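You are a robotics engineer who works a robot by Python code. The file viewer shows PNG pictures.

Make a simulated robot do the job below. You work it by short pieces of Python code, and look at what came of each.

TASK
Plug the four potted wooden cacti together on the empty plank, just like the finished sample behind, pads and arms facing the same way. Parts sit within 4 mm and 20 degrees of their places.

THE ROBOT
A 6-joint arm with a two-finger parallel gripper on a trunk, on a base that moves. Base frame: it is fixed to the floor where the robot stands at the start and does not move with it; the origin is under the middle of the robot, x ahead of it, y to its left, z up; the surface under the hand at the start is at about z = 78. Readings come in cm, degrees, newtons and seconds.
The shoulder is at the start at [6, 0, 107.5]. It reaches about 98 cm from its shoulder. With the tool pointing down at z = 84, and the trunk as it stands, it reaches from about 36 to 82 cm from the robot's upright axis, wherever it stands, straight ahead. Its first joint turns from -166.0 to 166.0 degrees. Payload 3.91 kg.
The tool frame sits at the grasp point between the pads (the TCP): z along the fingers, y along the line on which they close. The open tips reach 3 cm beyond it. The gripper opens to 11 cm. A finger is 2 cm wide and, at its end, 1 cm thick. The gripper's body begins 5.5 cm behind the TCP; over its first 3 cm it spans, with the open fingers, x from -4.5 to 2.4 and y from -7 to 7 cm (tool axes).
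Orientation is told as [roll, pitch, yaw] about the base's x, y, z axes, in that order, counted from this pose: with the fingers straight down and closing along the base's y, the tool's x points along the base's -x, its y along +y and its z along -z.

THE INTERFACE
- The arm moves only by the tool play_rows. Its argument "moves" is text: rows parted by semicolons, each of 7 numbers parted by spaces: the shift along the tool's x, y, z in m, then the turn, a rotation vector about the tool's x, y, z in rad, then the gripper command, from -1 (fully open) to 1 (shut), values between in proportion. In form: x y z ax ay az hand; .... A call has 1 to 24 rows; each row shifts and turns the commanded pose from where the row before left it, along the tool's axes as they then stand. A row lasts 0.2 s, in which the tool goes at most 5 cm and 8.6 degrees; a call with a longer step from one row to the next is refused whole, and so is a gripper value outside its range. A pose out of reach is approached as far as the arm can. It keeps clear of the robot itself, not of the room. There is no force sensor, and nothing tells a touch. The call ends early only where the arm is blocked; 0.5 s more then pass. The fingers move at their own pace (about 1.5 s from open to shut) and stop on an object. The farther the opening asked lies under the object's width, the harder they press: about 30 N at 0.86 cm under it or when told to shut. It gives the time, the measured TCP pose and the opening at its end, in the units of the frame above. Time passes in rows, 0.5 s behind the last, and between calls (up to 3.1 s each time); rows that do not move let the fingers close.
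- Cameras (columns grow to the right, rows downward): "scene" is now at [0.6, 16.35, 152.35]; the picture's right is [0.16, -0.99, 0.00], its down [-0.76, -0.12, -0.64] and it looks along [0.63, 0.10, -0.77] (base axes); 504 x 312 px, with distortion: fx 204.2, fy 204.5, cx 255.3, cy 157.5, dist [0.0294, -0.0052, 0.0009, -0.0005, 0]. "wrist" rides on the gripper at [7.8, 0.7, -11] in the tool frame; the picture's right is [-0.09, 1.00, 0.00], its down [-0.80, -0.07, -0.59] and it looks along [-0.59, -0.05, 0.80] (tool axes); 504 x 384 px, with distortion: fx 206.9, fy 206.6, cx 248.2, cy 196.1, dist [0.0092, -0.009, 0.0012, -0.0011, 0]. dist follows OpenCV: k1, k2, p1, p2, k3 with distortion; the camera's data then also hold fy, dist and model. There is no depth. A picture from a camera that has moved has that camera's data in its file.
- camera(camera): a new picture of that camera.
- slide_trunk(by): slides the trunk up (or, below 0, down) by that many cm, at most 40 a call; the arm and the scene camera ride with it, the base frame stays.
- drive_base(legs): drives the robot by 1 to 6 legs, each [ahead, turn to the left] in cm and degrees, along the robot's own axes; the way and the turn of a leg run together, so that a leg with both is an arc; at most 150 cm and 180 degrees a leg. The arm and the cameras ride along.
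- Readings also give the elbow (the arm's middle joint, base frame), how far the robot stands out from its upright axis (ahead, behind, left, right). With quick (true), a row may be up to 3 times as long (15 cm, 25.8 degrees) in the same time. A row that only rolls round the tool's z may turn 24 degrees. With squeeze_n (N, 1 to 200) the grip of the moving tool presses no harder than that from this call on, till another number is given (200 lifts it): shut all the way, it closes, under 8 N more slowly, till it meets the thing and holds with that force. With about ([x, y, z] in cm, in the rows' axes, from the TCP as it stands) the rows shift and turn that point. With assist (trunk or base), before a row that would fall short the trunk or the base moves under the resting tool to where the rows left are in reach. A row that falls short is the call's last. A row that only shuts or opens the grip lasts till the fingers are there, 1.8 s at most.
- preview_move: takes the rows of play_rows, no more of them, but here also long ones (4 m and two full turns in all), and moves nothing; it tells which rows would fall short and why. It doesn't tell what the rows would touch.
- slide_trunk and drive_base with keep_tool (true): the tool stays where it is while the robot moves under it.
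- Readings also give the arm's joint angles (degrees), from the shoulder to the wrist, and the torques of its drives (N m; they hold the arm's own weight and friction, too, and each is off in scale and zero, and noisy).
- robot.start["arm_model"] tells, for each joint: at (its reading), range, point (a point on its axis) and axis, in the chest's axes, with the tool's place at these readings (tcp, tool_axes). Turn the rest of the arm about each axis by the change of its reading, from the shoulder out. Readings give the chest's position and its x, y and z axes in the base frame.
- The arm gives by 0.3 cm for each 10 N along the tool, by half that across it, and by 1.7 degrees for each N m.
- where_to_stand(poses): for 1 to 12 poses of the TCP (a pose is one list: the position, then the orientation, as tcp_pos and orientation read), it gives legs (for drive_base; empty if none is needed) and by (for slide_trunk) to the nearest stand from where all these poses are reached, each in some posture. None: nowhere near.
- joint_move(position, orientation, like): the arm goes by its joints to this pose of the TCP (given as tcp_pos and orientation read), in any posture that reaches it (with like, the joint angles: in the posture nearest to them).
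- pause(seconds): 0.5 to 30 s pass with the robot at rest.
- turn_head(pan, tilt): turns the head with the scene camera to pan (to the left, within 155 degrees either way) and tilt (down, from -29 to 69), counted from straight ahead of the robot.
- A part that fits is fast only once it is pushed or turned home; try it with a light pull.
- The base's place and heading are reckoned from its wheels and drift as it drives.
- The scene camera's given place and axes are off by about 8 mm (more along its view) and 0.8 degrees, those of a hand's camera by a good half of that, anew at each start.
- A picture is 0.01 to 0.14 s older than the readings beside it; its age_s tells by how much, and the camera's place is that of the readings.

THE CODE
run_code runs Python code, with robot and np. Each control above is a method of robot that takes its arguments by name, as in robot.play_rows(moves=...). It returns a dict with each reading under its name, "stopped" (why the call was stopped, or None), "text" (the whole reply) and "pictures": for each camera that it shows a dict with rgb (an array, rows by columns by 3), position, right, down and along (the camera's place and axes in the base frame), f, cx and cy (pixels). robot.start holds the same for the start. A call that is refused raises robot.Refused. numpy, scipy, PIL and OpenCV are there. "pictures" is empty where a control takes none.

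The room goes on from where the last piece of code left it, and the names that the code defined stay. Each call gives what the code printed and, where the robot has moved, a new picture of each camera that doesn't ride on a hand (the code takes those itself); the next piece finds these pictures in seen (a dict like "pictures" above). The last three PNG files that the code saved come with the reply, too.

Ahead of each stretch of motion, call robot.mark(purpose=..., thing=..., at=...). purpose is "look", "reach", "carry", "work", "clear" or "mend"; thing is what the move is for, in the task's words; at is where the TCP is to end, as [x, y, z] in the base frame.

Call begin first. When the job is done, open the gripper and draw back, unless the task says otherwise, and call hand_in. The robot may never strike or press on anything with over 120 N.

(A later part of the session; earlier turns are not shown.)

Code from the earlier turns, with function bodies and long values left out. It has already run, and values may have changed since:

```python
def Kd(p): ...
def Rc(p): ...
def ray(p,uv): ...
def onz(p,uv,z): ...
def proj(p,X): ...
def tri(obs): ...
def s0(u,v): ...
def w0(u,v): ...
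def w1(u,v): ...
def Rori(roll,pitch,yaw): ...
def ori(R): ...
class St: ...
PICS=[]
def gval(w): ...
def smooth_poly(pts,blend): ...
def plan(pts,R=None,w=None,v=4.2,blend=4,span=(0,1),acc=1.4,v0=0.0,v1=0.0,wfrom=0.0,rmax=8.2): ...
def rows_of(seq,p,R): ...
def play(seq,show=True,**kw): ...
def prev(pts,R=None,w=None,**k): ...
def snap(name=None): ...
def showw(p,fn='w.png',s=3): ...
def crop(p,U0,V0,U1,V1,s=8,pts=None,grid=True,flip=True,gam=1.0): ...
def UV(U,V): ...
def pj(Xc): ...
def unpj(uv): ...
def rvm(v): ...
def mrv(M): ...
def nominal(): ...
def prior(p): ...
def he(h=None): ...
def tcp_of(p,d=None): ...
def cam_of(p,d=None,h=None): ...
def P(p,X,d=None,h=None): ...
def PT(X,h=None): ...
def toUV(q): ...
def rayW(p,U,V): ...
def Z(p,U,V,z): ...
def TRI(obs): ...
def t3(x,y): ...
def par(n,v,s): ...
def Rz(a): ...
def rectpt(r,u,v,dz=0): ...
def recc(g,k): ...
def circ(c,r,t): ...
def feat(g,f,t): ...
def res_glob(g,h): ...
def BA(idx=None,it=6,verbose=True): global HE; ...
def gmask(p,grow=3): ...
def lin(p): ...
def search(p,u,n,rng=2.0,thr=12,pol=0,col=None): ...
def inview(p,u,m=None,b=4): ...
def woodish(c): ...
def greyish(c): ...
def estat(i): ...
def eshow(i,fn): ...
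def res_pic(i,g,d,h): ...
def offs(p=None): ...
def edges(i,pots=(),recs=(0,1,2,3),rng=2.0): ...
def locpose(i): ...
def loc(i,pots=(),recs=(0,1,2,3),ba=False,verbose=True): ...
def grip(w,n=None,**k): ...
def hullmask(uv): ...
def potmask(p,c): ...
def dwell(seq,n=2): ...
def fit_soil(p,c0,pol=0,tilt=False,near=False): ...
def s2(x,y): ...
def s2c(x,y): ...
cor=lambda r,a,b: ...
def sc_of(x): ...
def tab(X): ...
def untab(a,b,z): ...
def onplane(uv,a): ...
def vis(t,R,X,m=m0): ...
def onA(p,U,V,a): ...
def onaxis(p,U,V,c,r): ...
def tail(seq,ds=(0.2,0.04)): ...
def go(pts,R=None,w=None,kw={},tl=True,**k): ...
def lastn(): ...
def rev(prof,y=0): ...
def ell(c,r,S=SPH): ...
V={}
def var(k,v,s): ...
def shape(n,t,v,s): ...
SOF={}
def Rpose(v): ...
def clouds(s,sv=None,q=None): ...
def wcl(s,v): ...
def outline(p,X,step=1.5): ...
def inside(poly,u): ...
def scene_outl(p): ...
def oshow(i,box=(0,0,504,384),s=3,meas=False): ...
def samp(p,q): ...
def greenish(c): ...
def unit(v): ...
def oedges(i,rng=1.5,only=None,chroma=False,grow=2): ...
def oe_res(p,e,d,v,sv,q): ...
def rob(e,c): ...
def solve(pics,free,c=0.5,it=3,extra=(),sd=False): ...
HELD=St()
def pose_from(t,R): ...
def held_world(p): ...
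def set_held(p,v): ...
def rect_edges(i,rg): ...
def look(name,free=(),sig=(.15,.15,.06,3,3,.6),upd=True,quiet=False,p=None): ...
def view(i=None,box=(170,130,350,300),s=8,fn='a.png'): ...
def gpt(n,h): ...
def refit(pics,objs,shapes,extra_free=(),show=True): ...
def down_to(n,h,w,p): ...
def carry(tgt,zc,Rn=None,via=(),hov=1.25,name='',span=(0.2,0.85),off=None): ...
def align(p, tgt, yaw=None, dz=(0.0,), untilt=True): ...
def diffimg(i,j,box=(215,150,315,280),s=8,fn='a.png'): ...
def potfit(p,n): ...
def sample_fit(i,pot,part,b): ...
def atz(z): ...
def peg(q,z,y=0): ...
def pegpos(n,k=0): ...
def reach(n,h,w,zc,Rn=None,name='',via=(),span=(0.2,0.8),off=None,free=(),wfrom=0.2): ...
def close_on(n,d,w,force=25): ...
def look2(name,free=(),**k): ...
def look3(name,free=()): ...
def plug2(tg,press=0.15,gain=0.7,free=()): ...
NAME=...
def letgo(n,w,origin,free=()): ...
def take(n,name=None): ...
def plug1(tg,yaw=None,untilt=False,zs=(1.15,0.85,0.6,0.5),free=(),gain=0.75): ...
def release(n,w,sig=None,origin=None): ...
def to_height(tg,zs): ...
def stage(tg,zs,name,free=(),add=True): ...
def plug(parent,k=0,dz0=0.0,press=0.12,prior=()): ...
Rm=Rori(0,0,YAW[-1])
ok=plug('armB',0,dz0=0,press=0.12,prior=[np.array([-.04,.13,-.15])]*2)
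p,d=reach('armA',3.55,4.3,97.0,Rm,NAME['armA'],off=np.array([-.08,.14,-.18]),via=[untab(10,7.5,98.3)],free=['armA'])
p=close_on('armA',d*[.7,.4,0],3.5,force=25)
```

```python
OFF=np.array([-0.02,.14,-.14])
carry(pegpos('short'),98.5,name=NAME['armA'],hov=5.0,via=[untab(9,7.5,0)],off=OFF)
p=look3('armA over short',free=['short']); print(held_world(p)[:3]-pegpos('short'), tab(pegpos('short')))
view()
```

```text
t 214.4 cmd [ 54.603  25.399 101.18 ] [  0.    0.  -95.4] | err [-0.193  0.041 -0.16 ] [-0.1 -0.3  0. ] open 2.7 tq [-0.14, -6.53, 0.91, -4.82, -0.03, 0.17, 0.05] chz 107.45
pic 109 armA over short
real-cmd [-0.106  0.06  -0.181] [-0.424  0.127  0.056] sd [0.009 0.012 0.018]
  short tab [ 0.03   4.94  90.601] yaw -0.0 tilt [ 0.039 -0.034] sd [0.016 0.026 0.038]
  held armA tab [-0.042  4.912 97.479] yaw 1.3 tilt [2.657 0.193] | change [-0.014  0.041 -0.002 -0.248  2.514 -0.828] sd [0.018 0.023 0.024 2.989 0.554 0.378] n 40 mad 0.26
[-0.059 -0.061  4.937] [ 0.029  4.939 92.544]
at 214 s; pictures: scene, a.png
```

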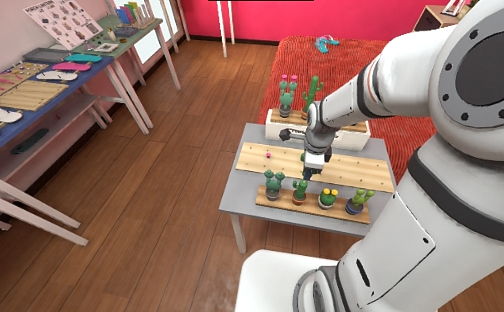

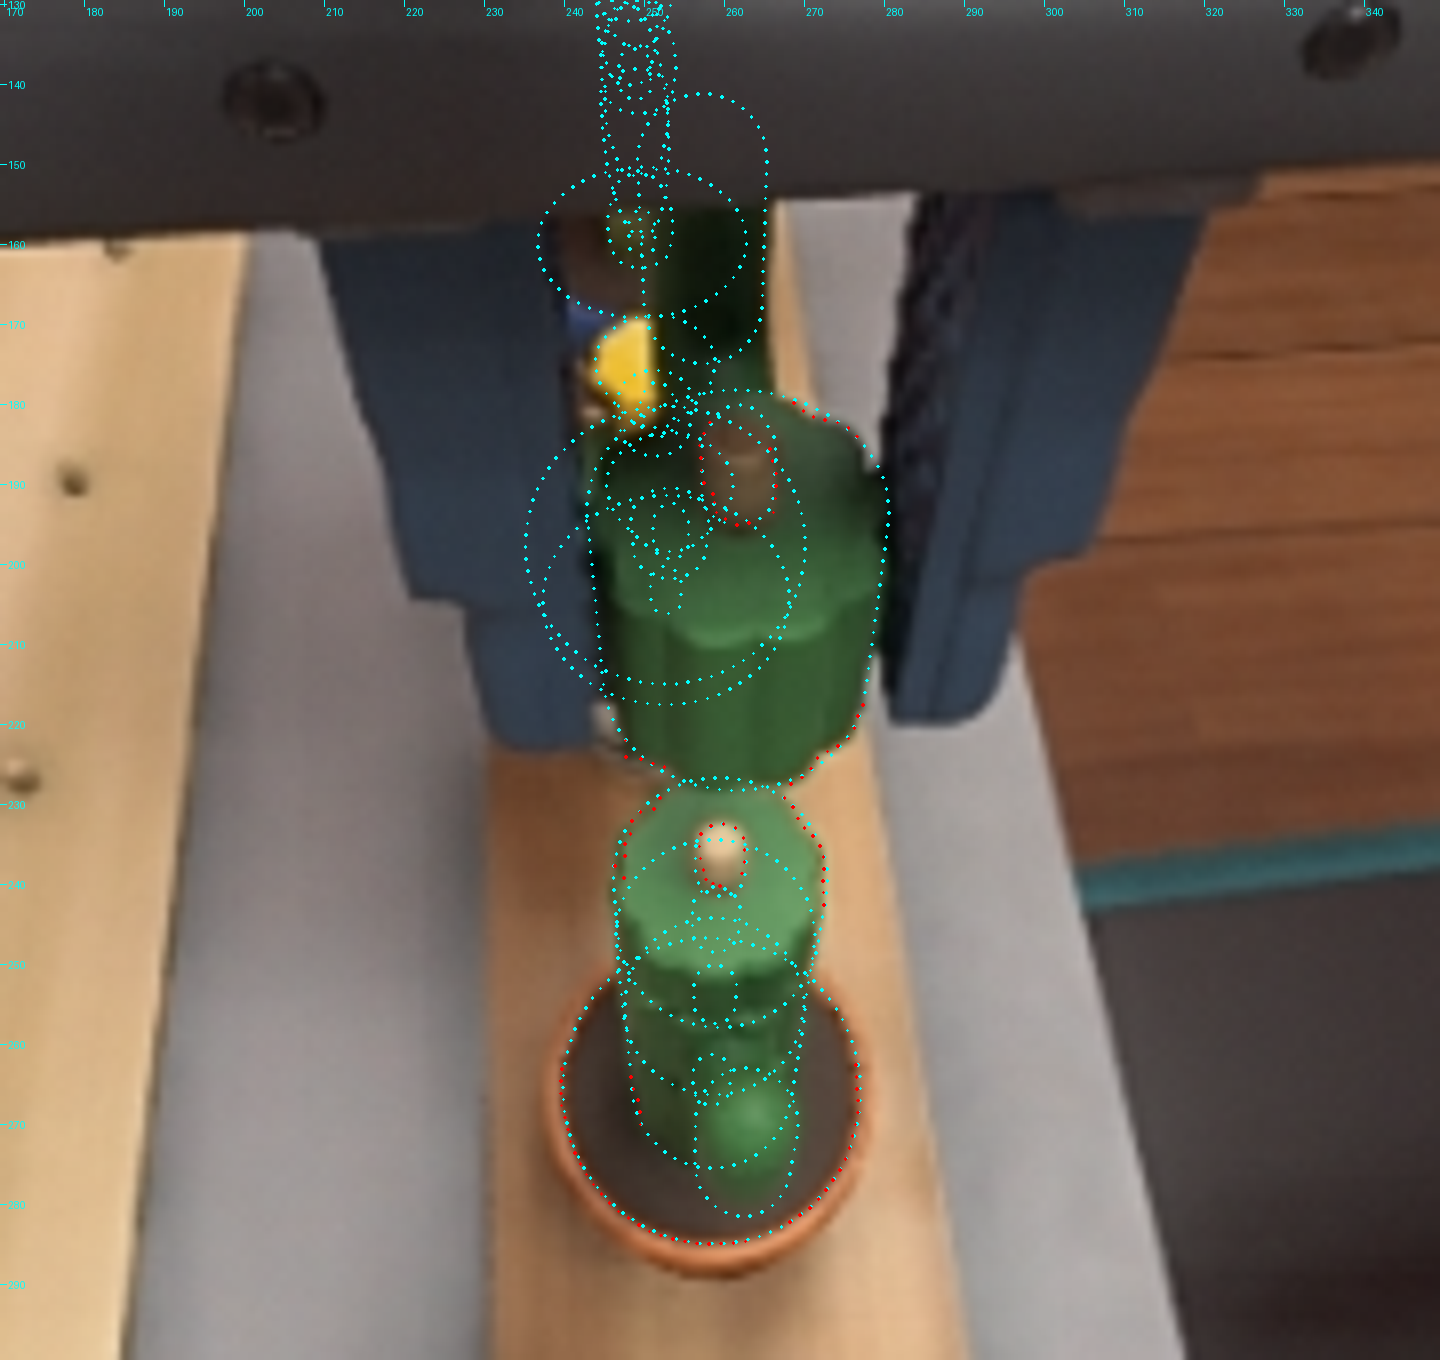

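```python
ok=plug('short',0,dz0=0,press=0.12,prior=[offs(PICS[i])[0] for i in (103,104)]+[np.array([-.04,.12,-.15])])
print(ok)
view()
```

```text
t 215.7 cmd [54.585 25.383 96.823] [  0.    0.  -95.4] | err [ 0.045  0.097 -0.153] [-0.1 -0.3 -0.1] open 2.7 tq [-0.44, -7.24, 0.39, -3.97, -0.04, 0.09, 0.14] chz 107.45
pic 110 armA entered
real-cmd [ 0.041  0.136 -0.15 ] [-0.483  0.193  0.015] sd [0.005 0.005 0.014]
  short tab [ 0.039  4.921 90.625] yaw -0.0 tilt [-0.  0.] sd [0.06 0.06 0.04]
  held armA tab [ 0.071  4.952 93.154] yaw 1.2 tilt [2.357 0.27 ] | change [-0.022  0.014 -0.002 -0.306  2.272 -0.816] sd [0.049 0.066 0.024 2.99  1.192 0.876] n 20 mad 0.24
>> hole - peg [ 0.065 -0.004  0.612] z above plan 0.01
t 216.6 cmd [54.577 25.386 96.101] [  0.    0.  -95.4] | err [-0.007 -0.016 -0.201] [-0.1 -0.3  0. ] open 2.7 tq [-0.09, -7.71, 0.38, -3.99, -0.16, 0.04, 0.18] chz 107.45
pic 111 armA home
real-cmd [-0.022  0.118 -0.148] [-0.518  0.177  0.009] sd [0.005 0.004 0.014]
  short tab [ 0.039  4.921 90.625] yaw -0.0 tilt [0. 0.] sd [0.06 0.06 0.04]
  held armA tab [ 0.001  4.927 92.435] yaw 1.2 tilt [2.046 0.357] | change [-0.025  0.013 -0.001 -0.284  1.996 -0.712] sd [0.049 0.065 0.024 2.989 1.188 0.87 ] n 20 mad 0.22
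>> hole - peg [-0.004 -0.021 -0.108] z above plan 0.01
True
at 217 s; pictures: scene, a.png
```

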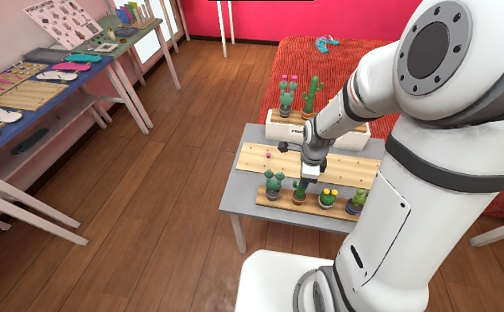

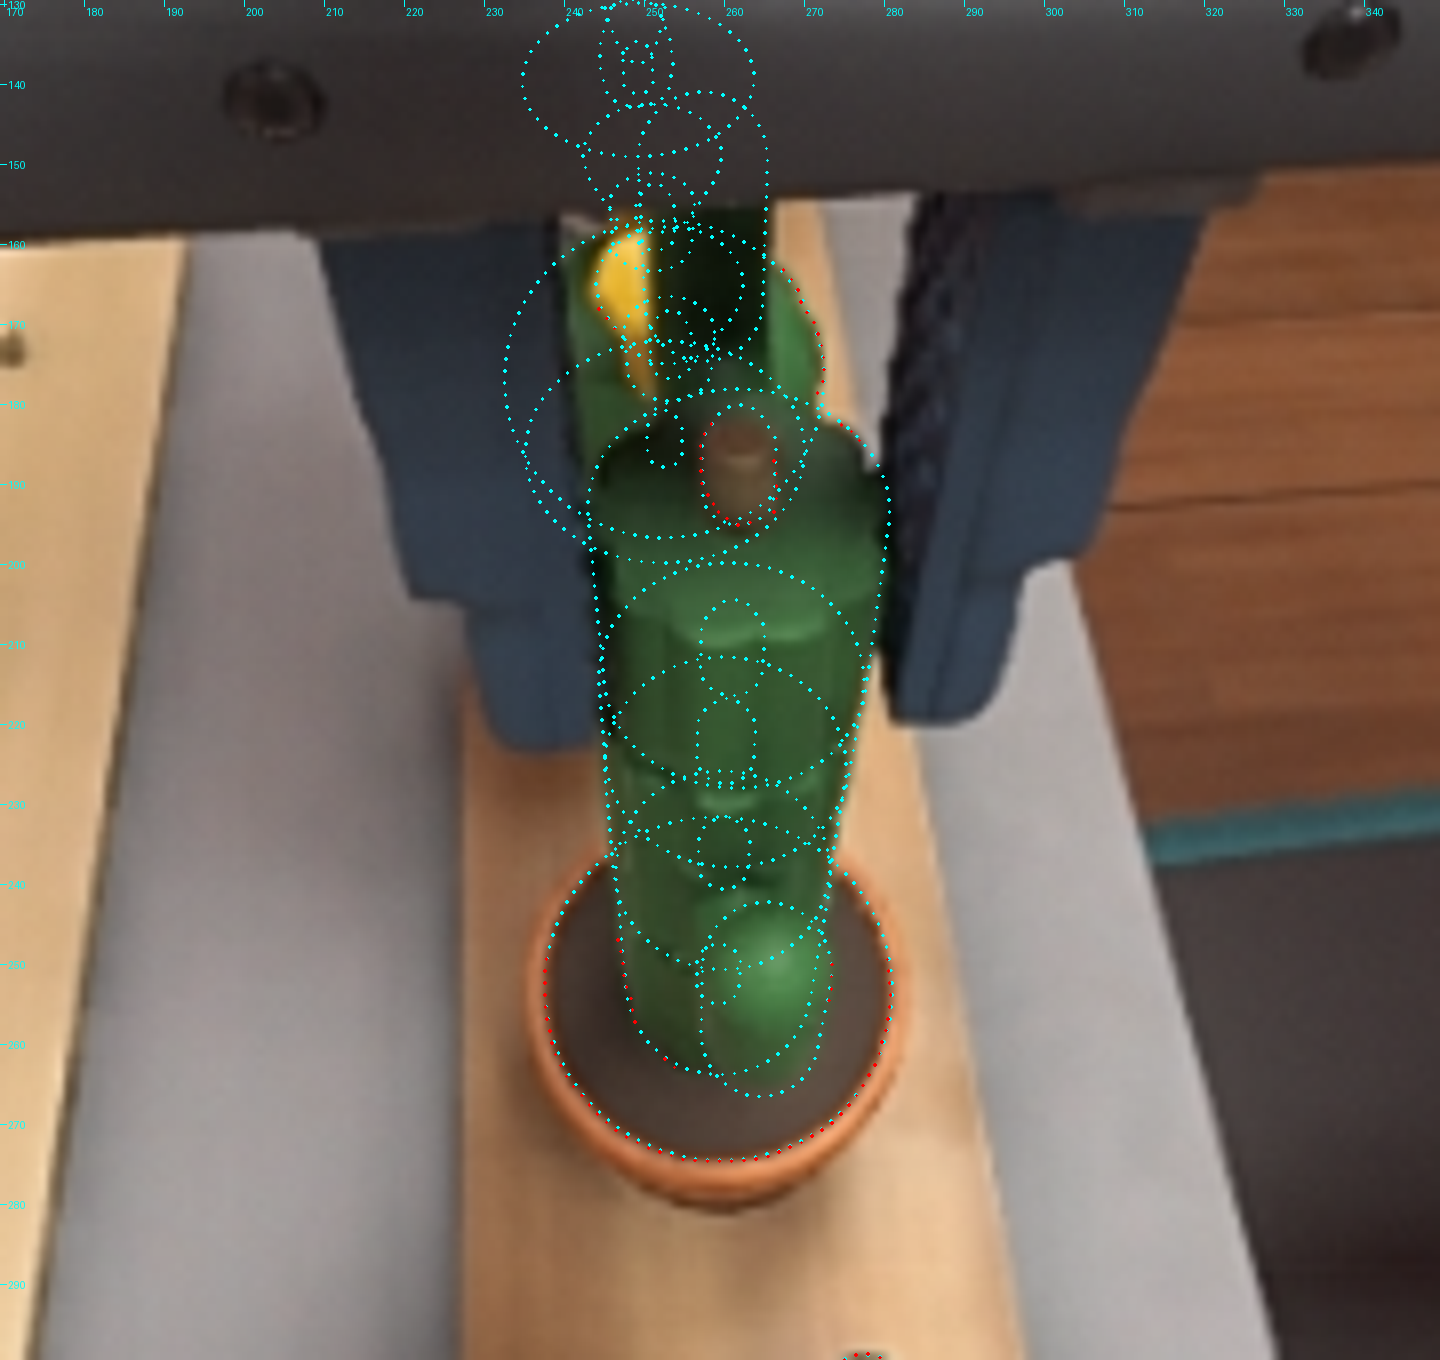

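```python
p=letgo('armA',4.3,pegpos('short')-[0,0,.06],['short'])
view(fn='b.png')
p,d=reach('top',4.4,4.3,99.8,Rm,NAME['top'],off=np.array([-.03,.14,-.15]),via=[untab(10,4.4,101)],free=['top'])
view()
```

```text
t 217.4 cmd [54.577 25.386 96.101] [  0.    0.  -95.4] | err [ 0.013 -0.016 -0.221] [-0.1 -0.3 -0.1] open 4.31 tq [0.37, -7.46, 0.94, -3.8, 0.0, 0.02, 0.11] chz 107.45
pic 112 armA released
real-cmd [-0.009  0.116 -0.174] [-0.512  0.172 -0.013] sd [0.005 0.005 0.014]
  armA tab [ 0.052  5.002 92.507] yaw 0.8 tilt [0.018 0.034] sd [0.015 0.029 0.034]
  short tab [ 0.039  4.921 90.625] yaw -0.0 tilt [0. 0.] sd [0.06 0.06 0.04]
t 220.5 cmd [75.908 22.006 83.2  ] [  0.    0.  -95.4] | err [-0.178  0.304 -0.17 ] [ 0.  -0.2  0. ] open 4.31 tq [0.04, -15.77, 0.21, -3.6, -0.12, -0.11, 0.17] chz 107.45
pic 113 at top
real-cmd [-0.143  0.267 -0.131] [-0.286 -0.073  0.099] sd [0.011 0.028 0.013]
  top tab [21.556  3.557 78.654] yaw 0.0 tilt [0. 0.] sd [0.016 0.036 0.019]
to go [ 0.079 -0.162 -0.015]
at 221 s; pictures: scene, b.png, a.png
```

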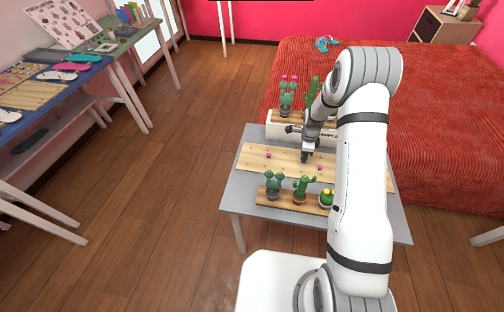

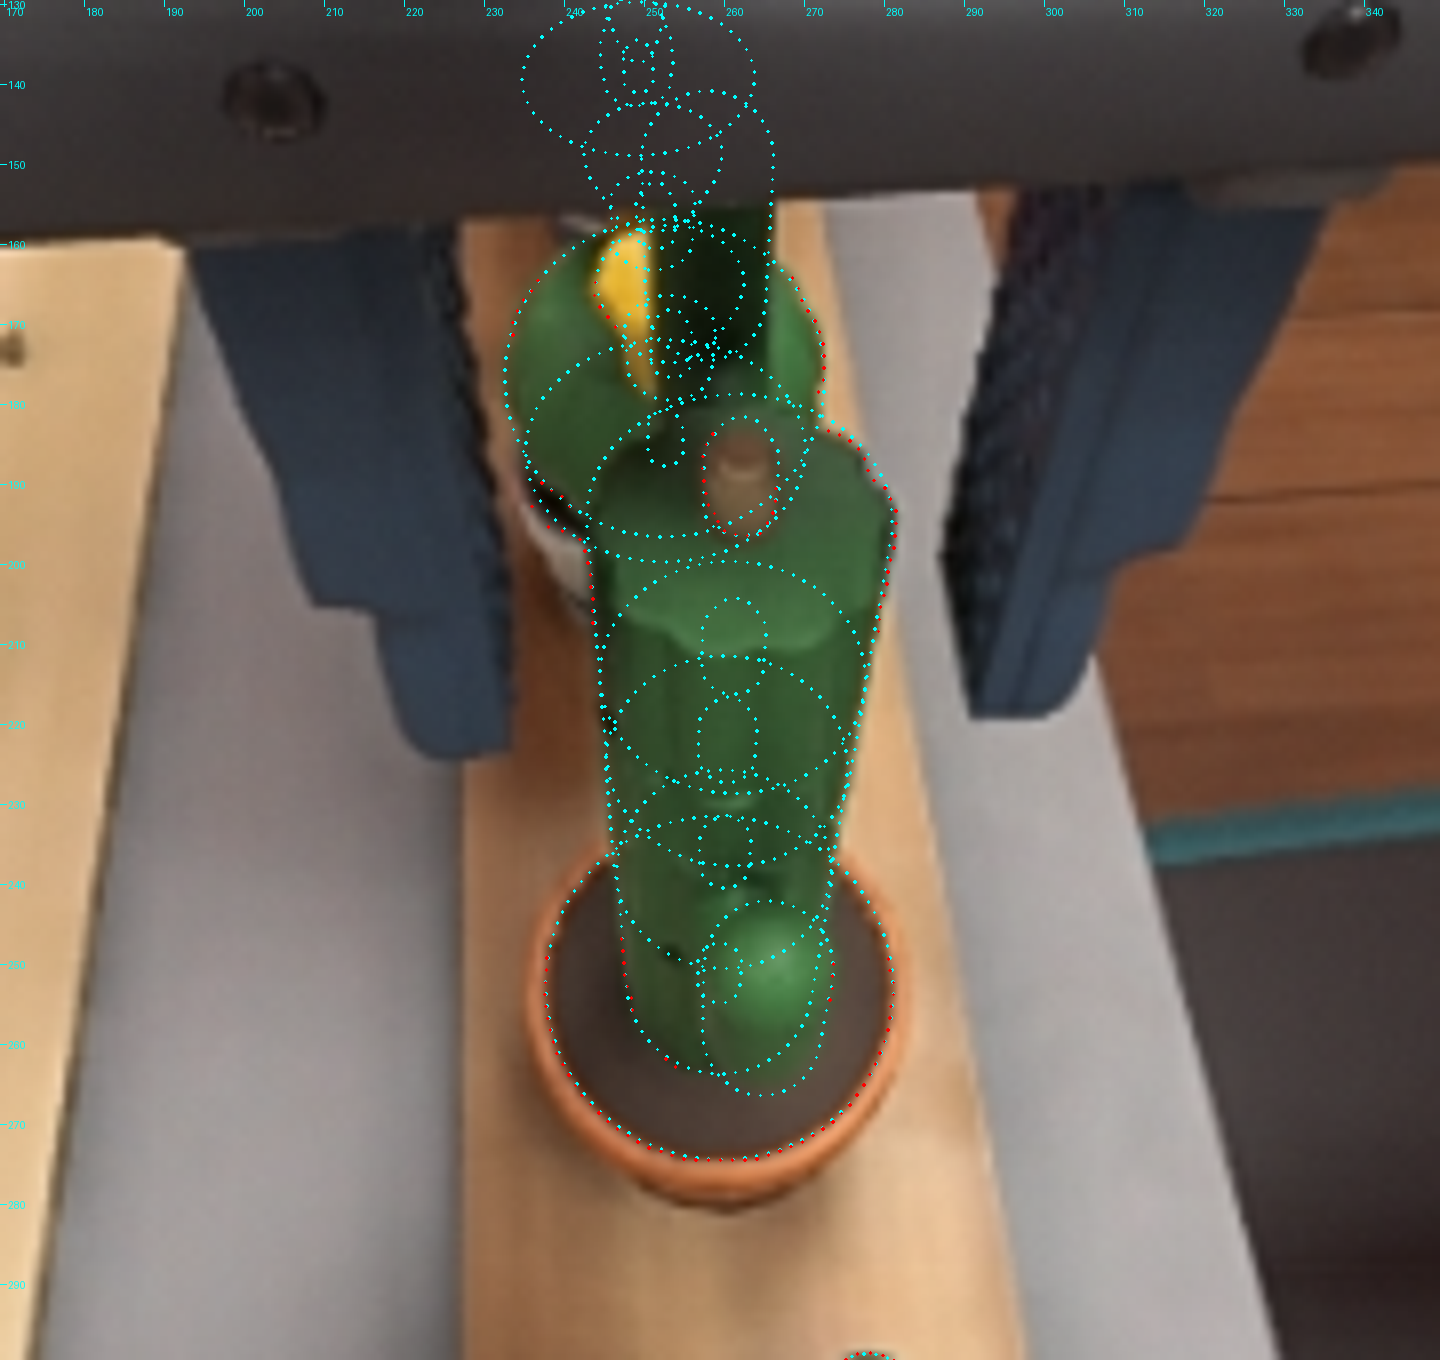

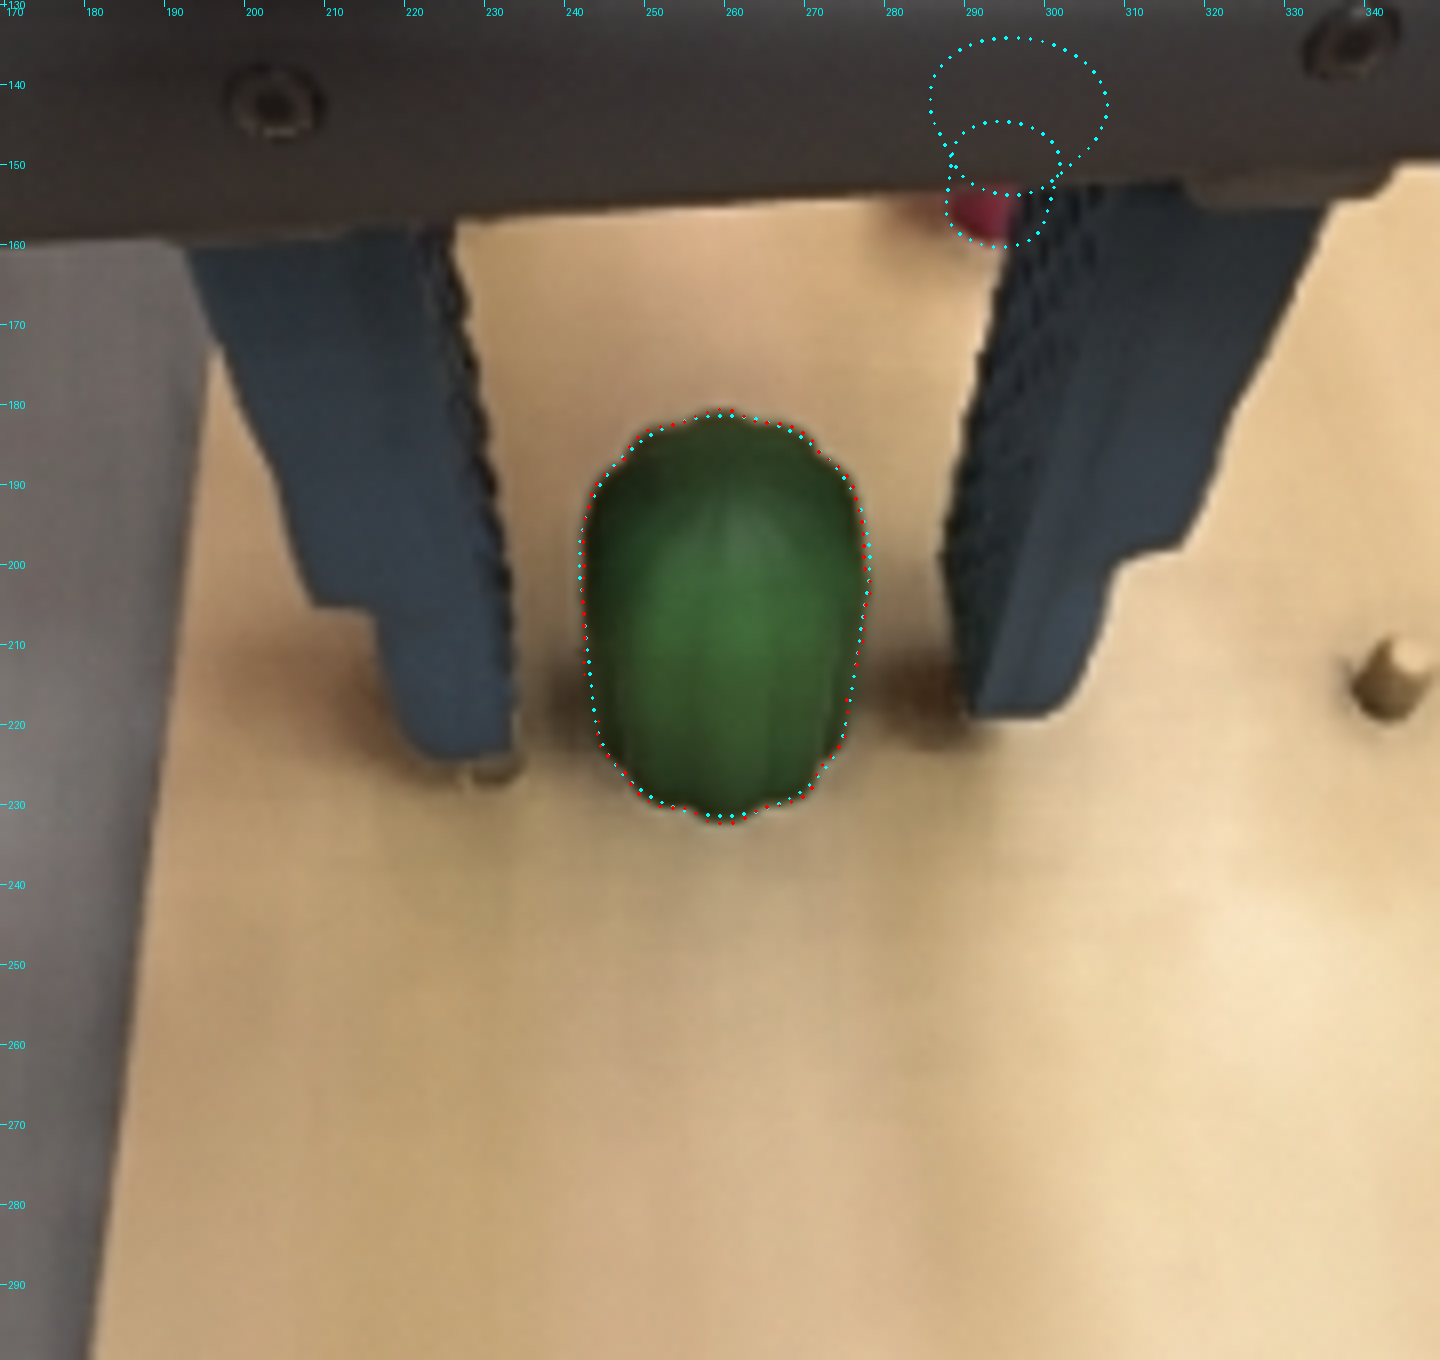

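```python
p=close_on('top',d*[.7,.7,0],3.5,force=25)
print(HELD.t, HELD.R, tab(held_world(p)[:3]))
view()
print(tab(pegpos('armA')))
```

```text
t 222.0 cmd [75.964 21.892 83.2  ] [  0.    0.  -95.4] | err [-0.034  0.128 -0.13 ] [-0.1 -0.2  0. ] open 2.61 tq [-0.22, -15.92, 0.34, -4.41, -0.11, -0.1, 0.21] chz 107.45
pic 114 top gripped
in hand before [0.068 0.068 4.422]
real-cmd [-0.13   0.172 -0.124] [-0.26  -0.011  0.048] sd [0.011 0.027 0.013]
  held top tab [21.538  3.511 78.661] yaw 0.0 tilt [ 1.032 -0.154] | change [-0.023 -0.045  0.007  0.     1.031 -0.154] sd [0.021 0.018 0.015 0.01  0.483 0.526] n 50 mad 0.37
in hand [0.021 0.05  4.415]
[0.021 0.05  4.415] [[-0.001  1.    -0.023]
 [ 1.     0.001 -0.   ]
 [-0.    -0.023 -1.   ]] [21.538  3.511 78.661]
[ 0.053  5.001 95.53 ]
at 222 s; pictures: scene, a.png
```

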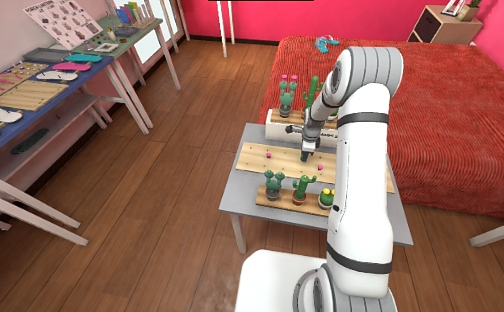

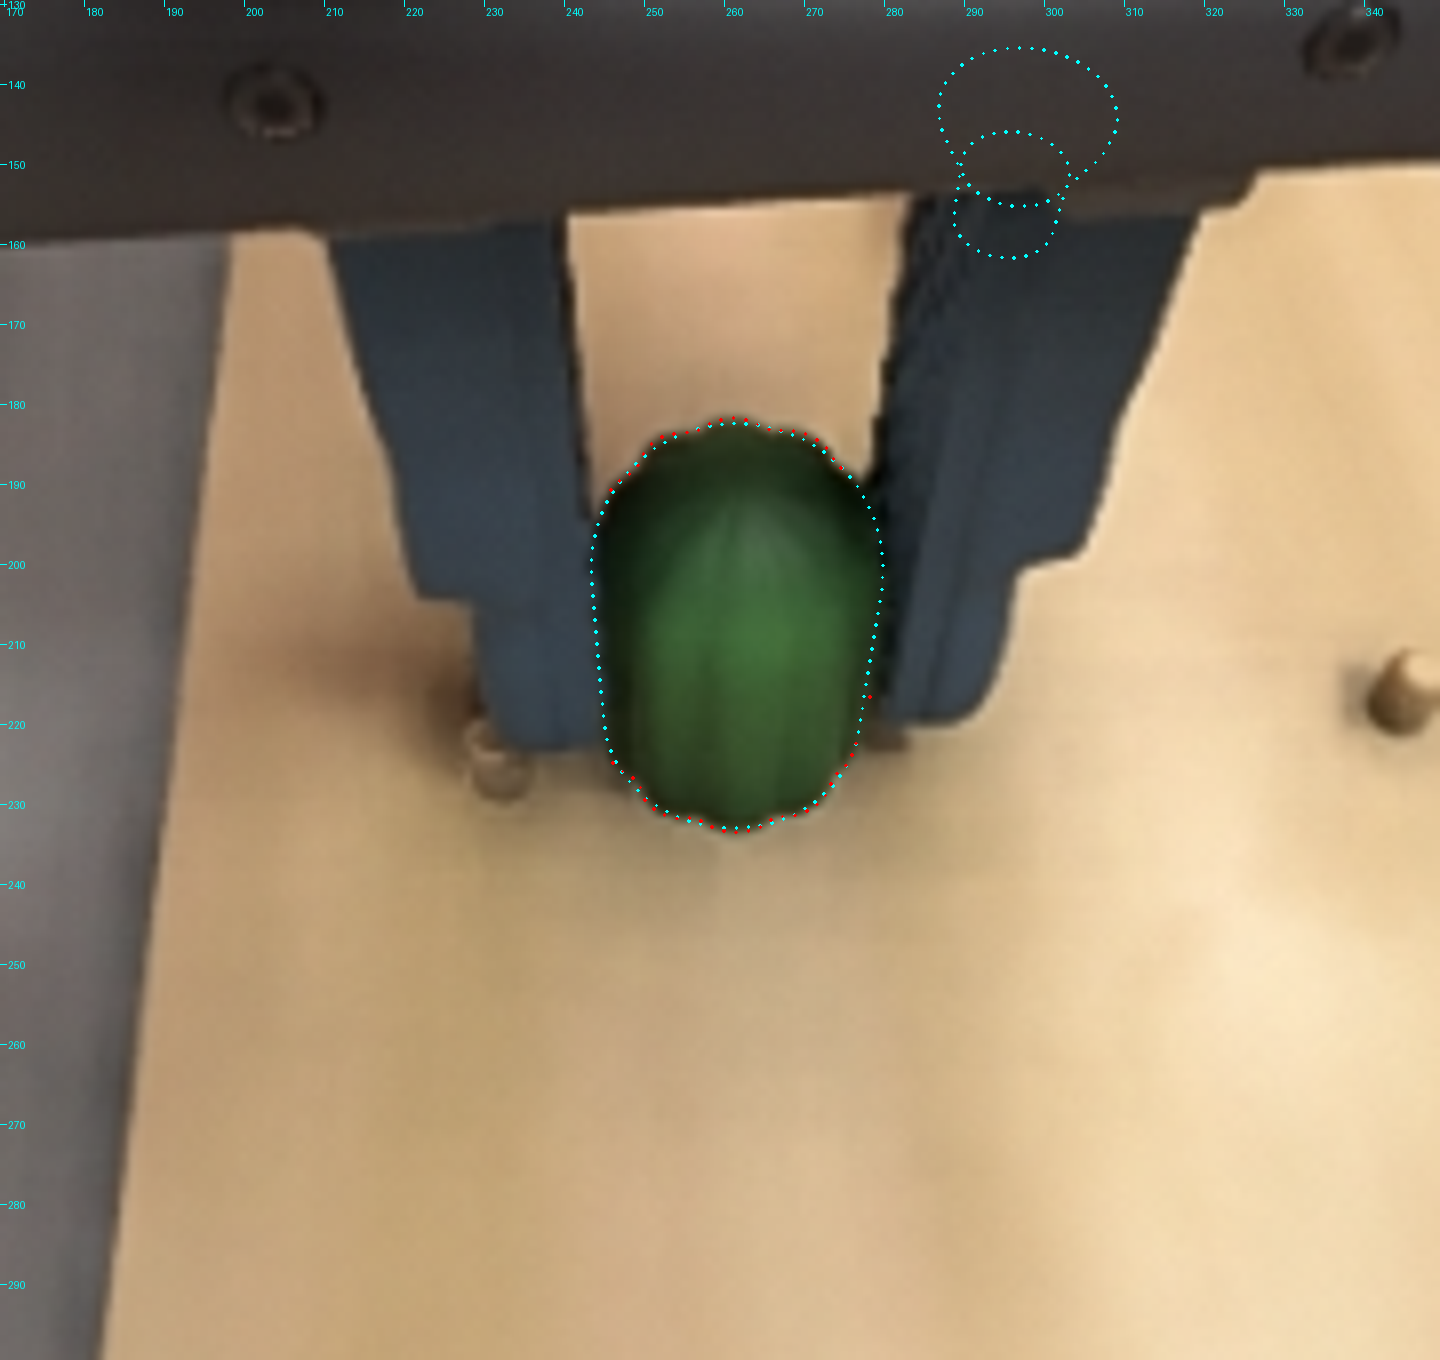

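```python
HELD.t[0]=0.045
OFF=np.array([-0.03,.13,-.16])
carry(pegpos('armA'),101.3,name=NAME['top'],hov=5.0,off=OFF)
p=look3('top over armA',free=['armA']); print(held_world(p)[:3]-pegpos('armA'), tab(pegpos('armA')))
view()
```

```text
t 225.7 cmd [ 54.616  25.409 105.106] [  0.    0.  -95.4] | err [ 0.044  0.081 -0.206] [-0.1 -0.2  0. ] open 2.61 tq [0.28, -5.86, 0.82, -5.64, 0.09, 0.32, 0.06] chz 107.45
pic 115 top over armA
real-cmd [ 0.126  0.157 -0.213] [-0.266  0.096  0.033] sd [0.011 0.014 0.02 ]
  armA tab [ 0.01   4.976 92.484] yaw 1.2 tilt [-0.076 -0.004] sd [0.02  0.029 0.038]
  held top tab [  0.169   4.978 100.479] yaw -0.0 tilt [1.405 0.246] | change [-0.035 -0.041  0.002  0.     0.379  0.293] sd [0.022 0.031 0.025 0.01  0.781 0.666] n 36 mad 0.31
[0.194 0.023 4.97 ] [ 0.009  4.98  95.507]
at 226 s; pictures: scene, a.png
```

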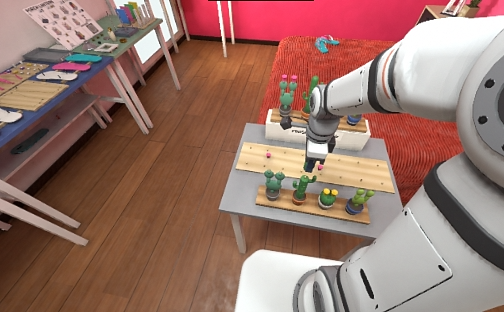

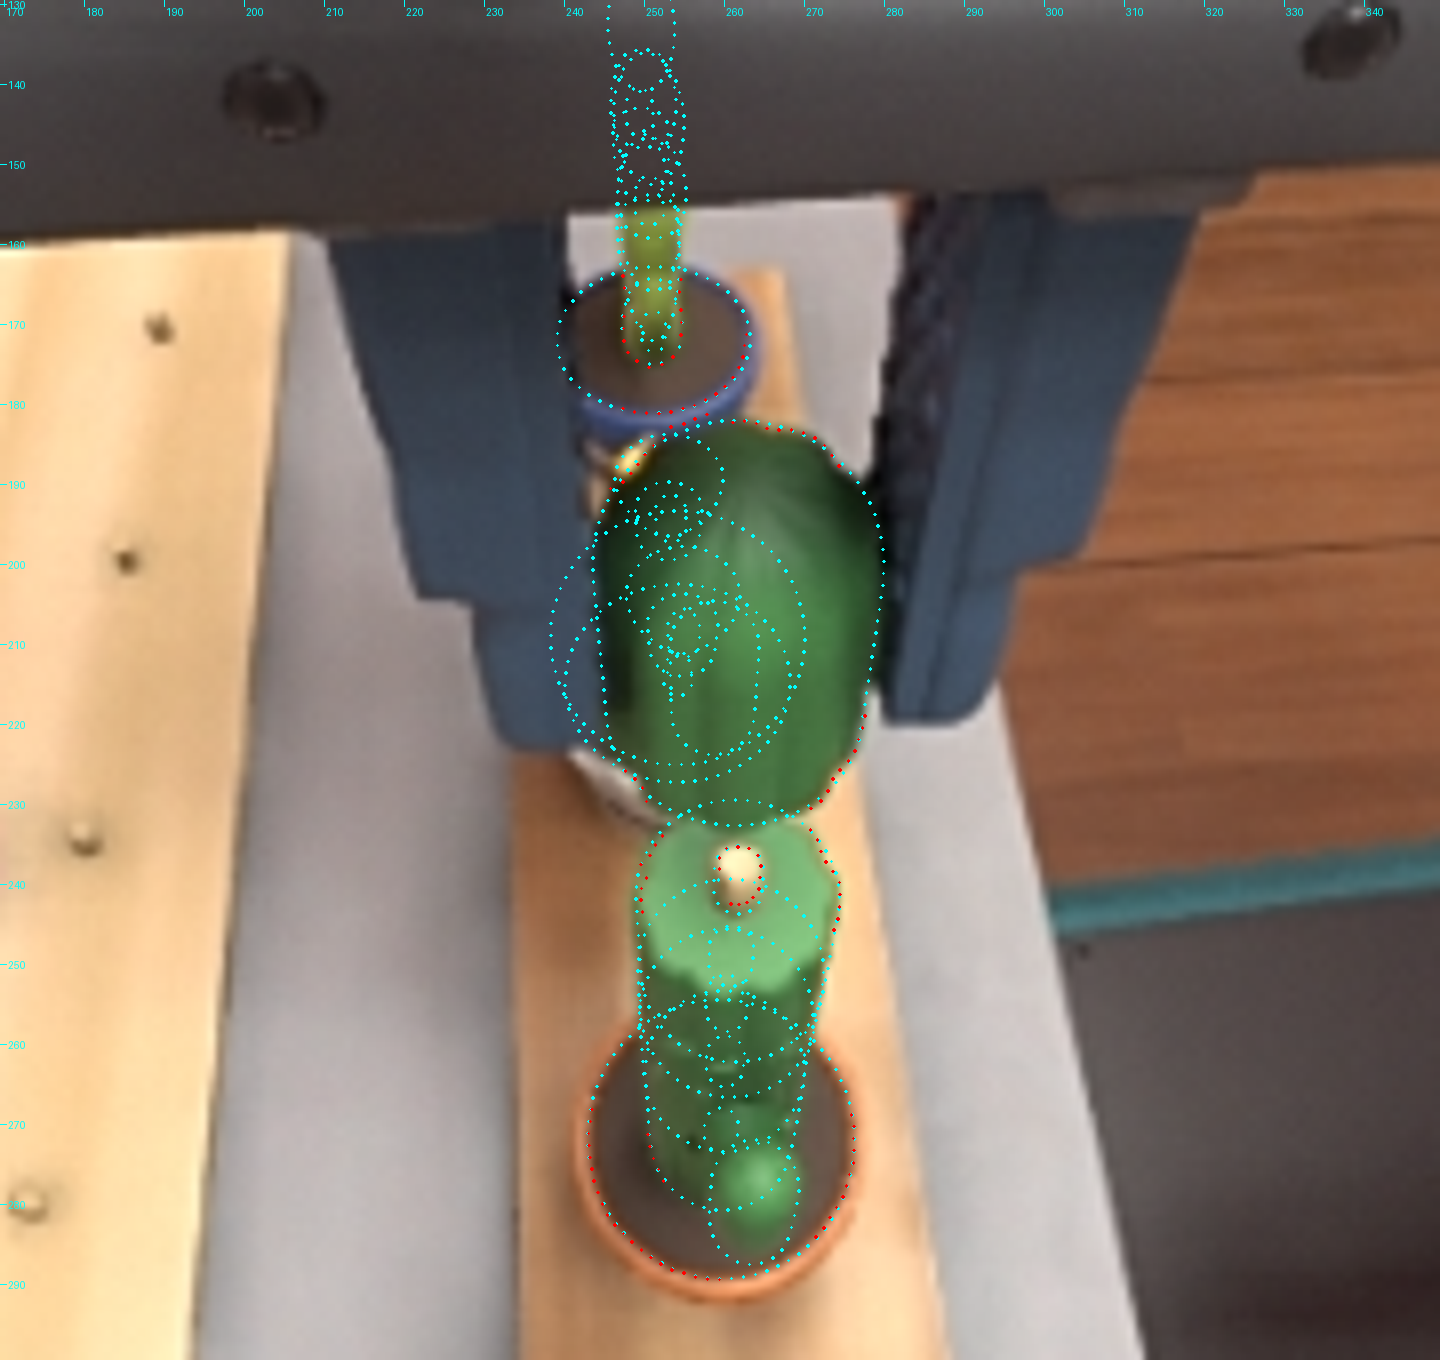

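```python
HELD.t[0]=0.03; HELD.t[1]=0.06
ok=plug('armA',0,dz0=0,press=0.12,prior=[offs(PICS[i])[0] for i in (109,110,111)])
print(ok)
view()
```

```text
t 227.0 cmd [ 54.535  25.44  100.694] [  0.    0.  -95.4] | err [-0.025  0.16  -0.144] [ 0.  -0.2  0. ] open 2.61 tq [-0.12, -6.04, 0.36, -3.82, 0.07, -0.01, 0.11] chz 107.46
pic 116 top entered
real-cmd [-0.031  0.179 -0.069] [-0.325  0.144  0.021] sd [0.008 0.01  0.016]
  armA tab [ 0.055  4.934 92.508] yaw 1.4 tilt [-0.007  0.006] sd [0.02  0.052 0.04 ]
  held top tab [-0.081  5.003 96.211] yaw -0.0 tilt [1.833 0.632] | change [-0.049 -0.024  0.002  0.     0.866  0.632] sd [0.033 0.061 0.025 0.01  1.536 1.097] n 10 mad 0.22
>> hole - peg [-0.039  0.054  0.702] z above plan 0.10
t 227.9 cmd [54.545 25.434 99.956] [  0.    0.  -95.4] | err [0.095 0.216 0.544] [ 0.2 -0.3 -0.2] open 2.61 tq [-0.15, -2.28, 0.06, -0.7, 0.13, -0.09, 0.11] chz 107.5
pic 117 top home
real-cmd [0.011 0.21  0.55 ] [-0.51  -0.239 -0.011] sd [0.008 0.01  0.017]
  armA tab [ 0.039  4.921 92.508] yaw 1.5 tilt [0. 0.] sd [0.06 0.06 0.04]
  held top tab [ 0.004  4.996 96.094] yaw -0.1 tilt [2.26  0.546] | change [-0.047 -0.05   0.003  0.     1.479  0.929] sd [0.036 0.069 0.025 0.01  1.661 1.31 ] n 6 mad 0.16
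>> hole - peg [0.043 0.066 0.583] z above plan 0.70
False
at 228 s; pictures: scene, a.png
```

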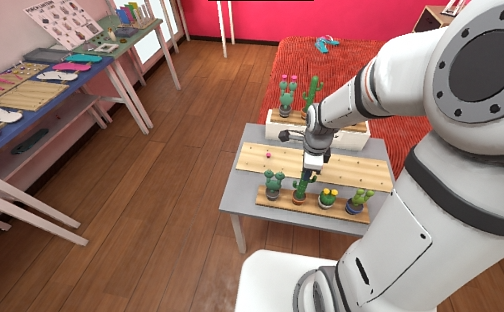

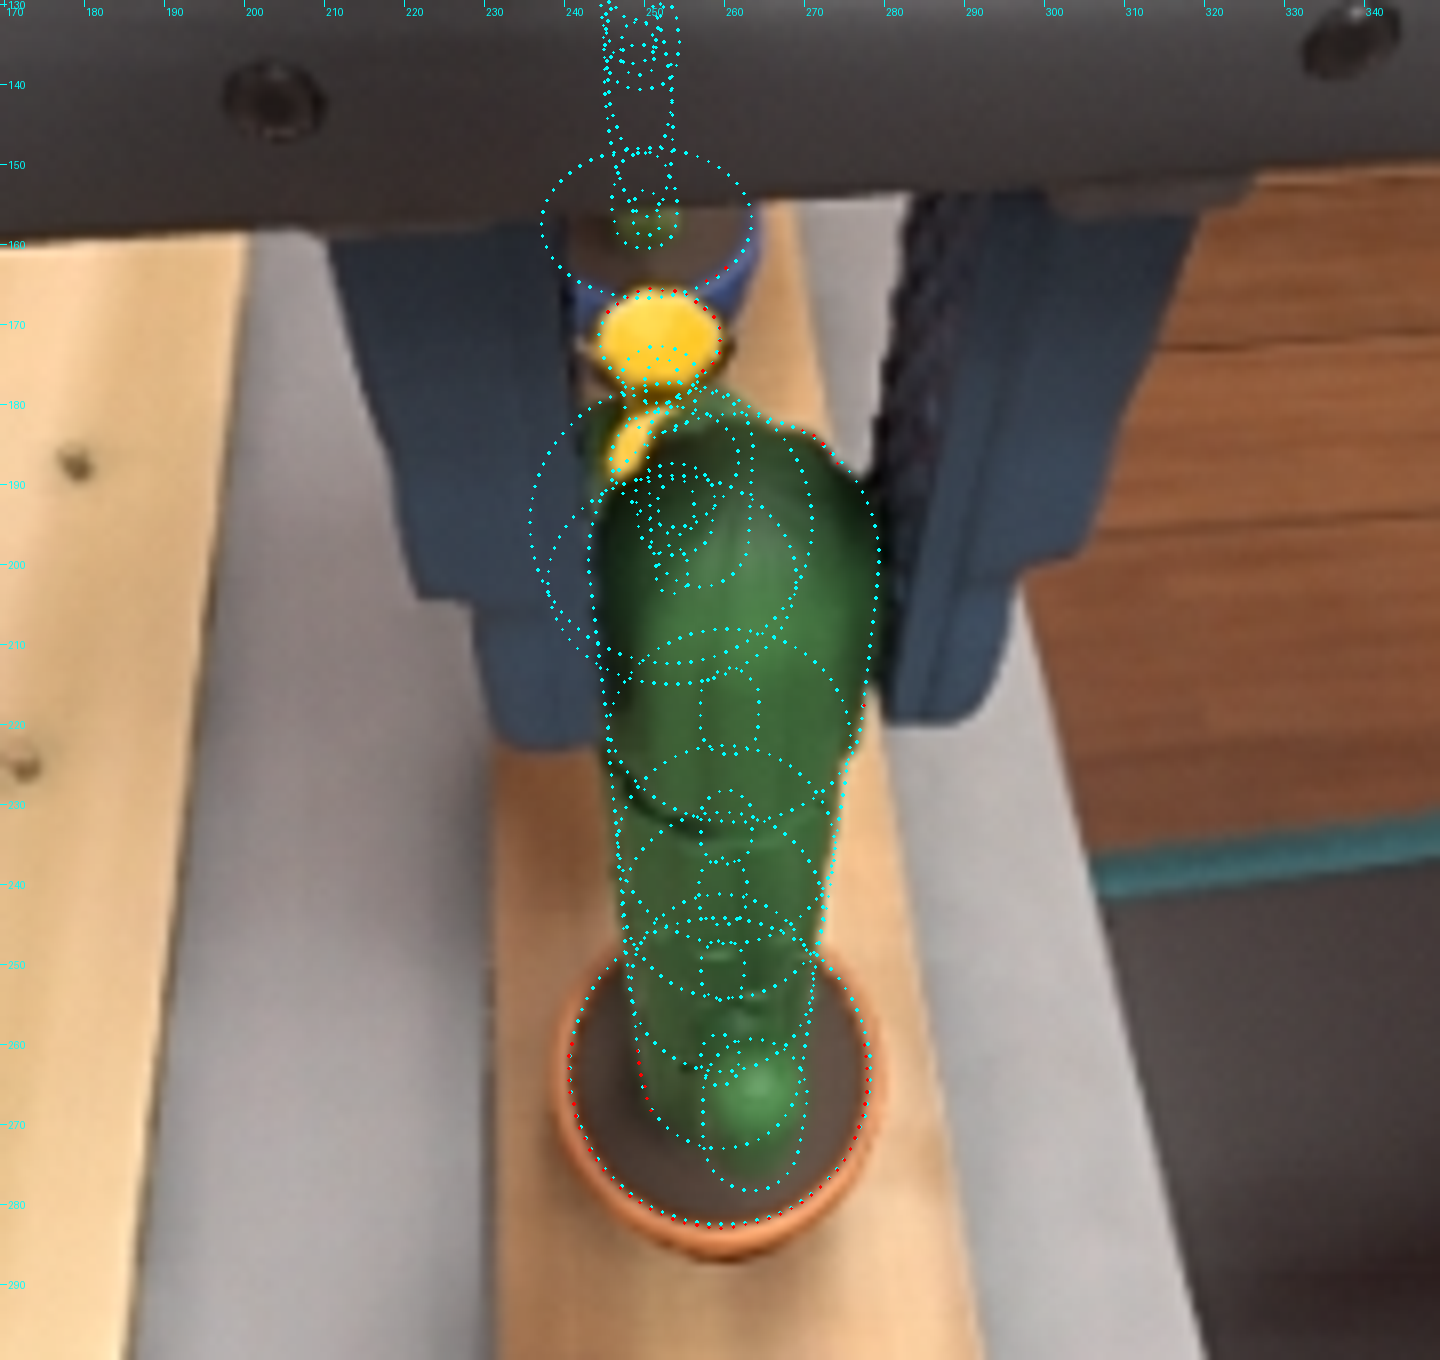

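```python
from PIL import Image
def crop(p,box,s=14,gam=0.7):
    im=p['rgb'].astype(float)/255
    x0,y0,x1,y1=box
    c=(np.clip(im[y0:y1,x0:x1],0,1)**gam*255).astype(np.uint8)
    return np.array(Image.fromarray(c).resize(((x1-x0)*s,(y1-y0)*s),Image.BICUBIC))
box=(236,175,286,262)
ims=[crop(PICS[i],box,9) for i in (114,115,116,117)]
Image.fromarray(np.hstack(ims)).save('a.png')
print(V['s_top'],V['s_short'],V['s_'+SOF['armA']],V.get('peg'))
for i in range(len(PICS)):
    if 'entered' in PICS[i].get('name','') or 'home' in PICS[i].get('name',''): print(i,PICS[i]['name'],*offs(PICS[i]))
```

```text
[1.364 4.156 1.339] [1.359 1.943] [1.342 3.024 2.916 4.411 0.602] [0.314 0.995]
40 limeB entered [0.185 0.151 0.041] [-0.192  0.133 -0.063]
41 limeB home [0.236 0.174 0.15 ] [-0.252  0.182 -0.111]
46 barrel entered [-0.022 -0.019 -0.026] [-0.011  0.035  0.063]
47 barrel home [0.072 0.016 0.145] [0.013 0.091 0.085]
52 tall entered [0.134 0.115 0.019] [-0.148  0.146 -0.115]
53 tall home [0.108 0.099 0.177] [ 0.006  0.183 -0.111]
59 armB entered [-0.077 -0.011 -0.282] [-0.247 -0.178  0.393]
60 armB home [ 0.008  0.054 -0.041] [-0.264 -0.18   0.402]
66 limeC entered [-0.017  0.076 -0.055] [-0.275 -0.15   0.068]
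67 limeC home [ 0.084  0.079 -0.013] [-0.264 -0.137  0.043]
72 limeA entered [ 0.018  0.05  -0.105] [-0.249  0.01  -0.014]
73 limeA home [-0.013  0.034 -0.077] [-0.271  0.002 -0.002]
78 tealC entered [-0.07   0.143 -0.21 ] [-0.311 -0.09   0.122]
79 tealC home [-0.1    0.095 -0.121] [-0.269 -0.107  0.087]
84 tealA entered [-0.048  0.106 -0.21 ] [-0.295 -0.114  0.065]
85 tealA home [-0.047 -0.003 -0.193] [-0.281 -0.074  0.103]
90 yelA entered [-0.02  -0.01   0.109] [-0.317 -0.132  0.033]
91 yelA entered 2 [-0.09   0.012 -0.007] [-0.328  0.014  0.034]
93 yelA home [-0.006  0.238 -0.106] [-0.379  0.051  0.019]
98 yelB entered [-0.071  0.156 -0.126] [-0.415  0.107  0.035]
99 yelB home [-0.005  0.17  -0.108] [-0.345  0.098  0.008]
104 short entered [ 0.028  0.182 -0.153] [-0.496  0.123  0.008]
105 short home [-0.021  0.088 -0.012] [-0.527  0.121  0.022]
110 armA entered [ 0.041  0.136 -0.15 ] [-0.483  0.193  0.015]
111 armA home [-0.022  0.118 -0.148] [-0.518  0.177  0.009]
116 top entered [-0.031  0.179 -0.069] [-0.325  0.144  0.021]
117 top home [0.011 0.21  0.55 ] [-0.51  -0.239 -0.011]
at 228 s; pictures: a.png
```

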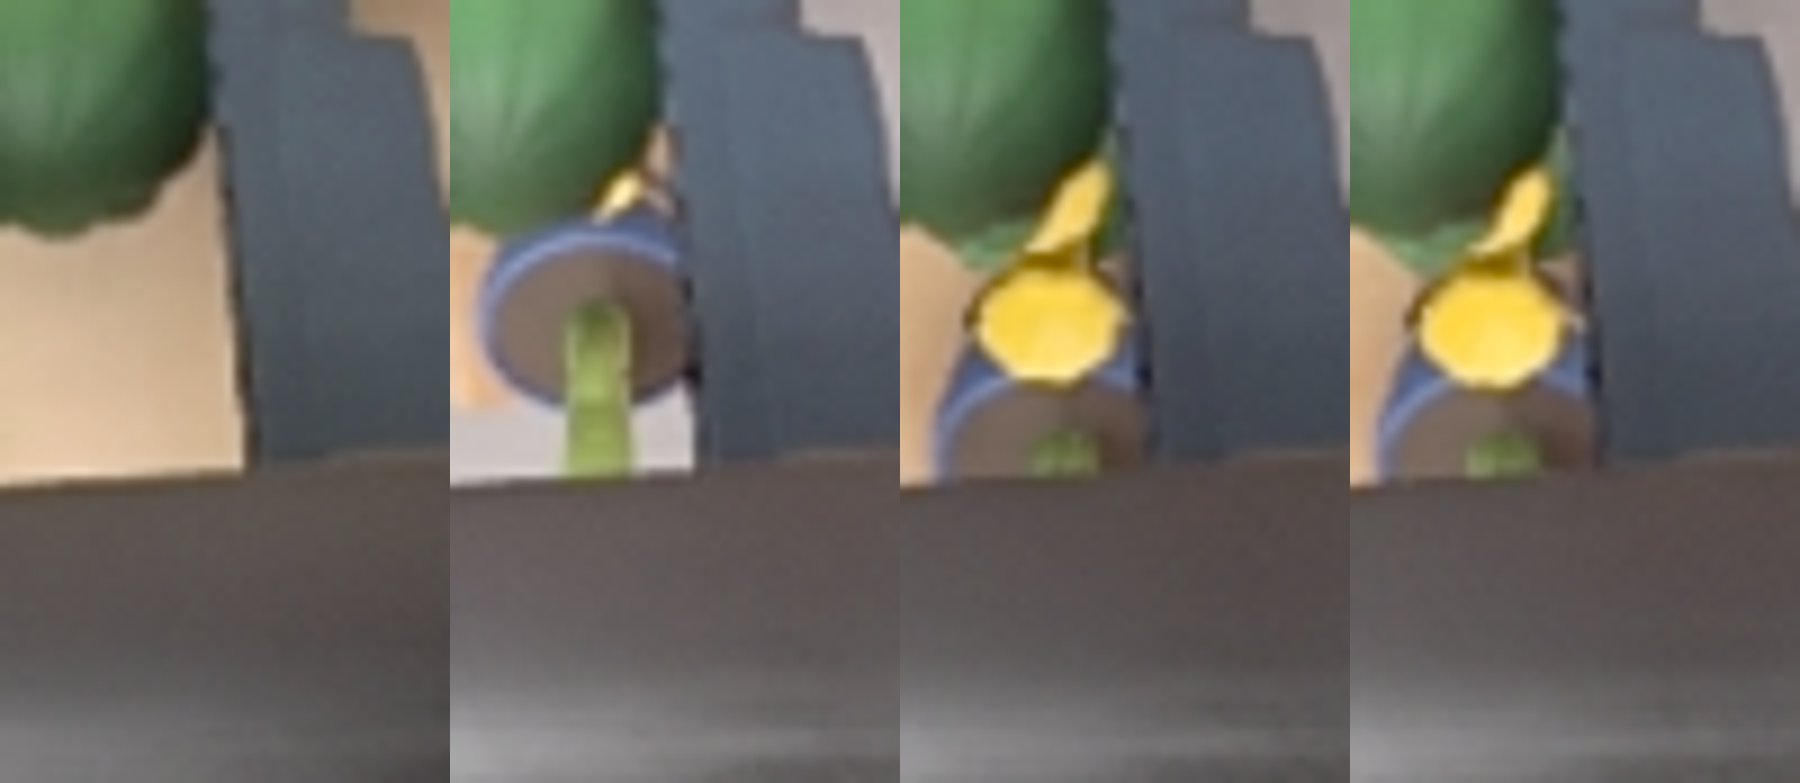

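```python
def crop(p,box,s=14,gam=0.7):
    im=p['rgb'][::-1,::-1].astype(float)/255
    x0,y0,x1,y1=box
    c=(np.clip(im[y0:y1,x0:x1],0,1)**gam*255).astype(np.uint8)
    return np.array(Image.fromarray(c).resize(((x1-x0)*s,(y1-y0)*s),Image.BICUBIC))
box=(238,175,286,282)
ims=[crop(PICS[i],box,10) for i in (114,115,116,117)]
Image.fromarray(np.hstack(ims)).save('a.png')
box=(240,210,282,262)
ims=[crop(PICS[i],box,20,1.0) for i in (116,117)]
im=np.hstack(ims).astype(float); im=np.clip((im-10)*2.0,0,255).astype(np.uint8)
Image.fromarray(im).save('b.png')
```

```text
at 228 s; pictures: a.png, b.png
```

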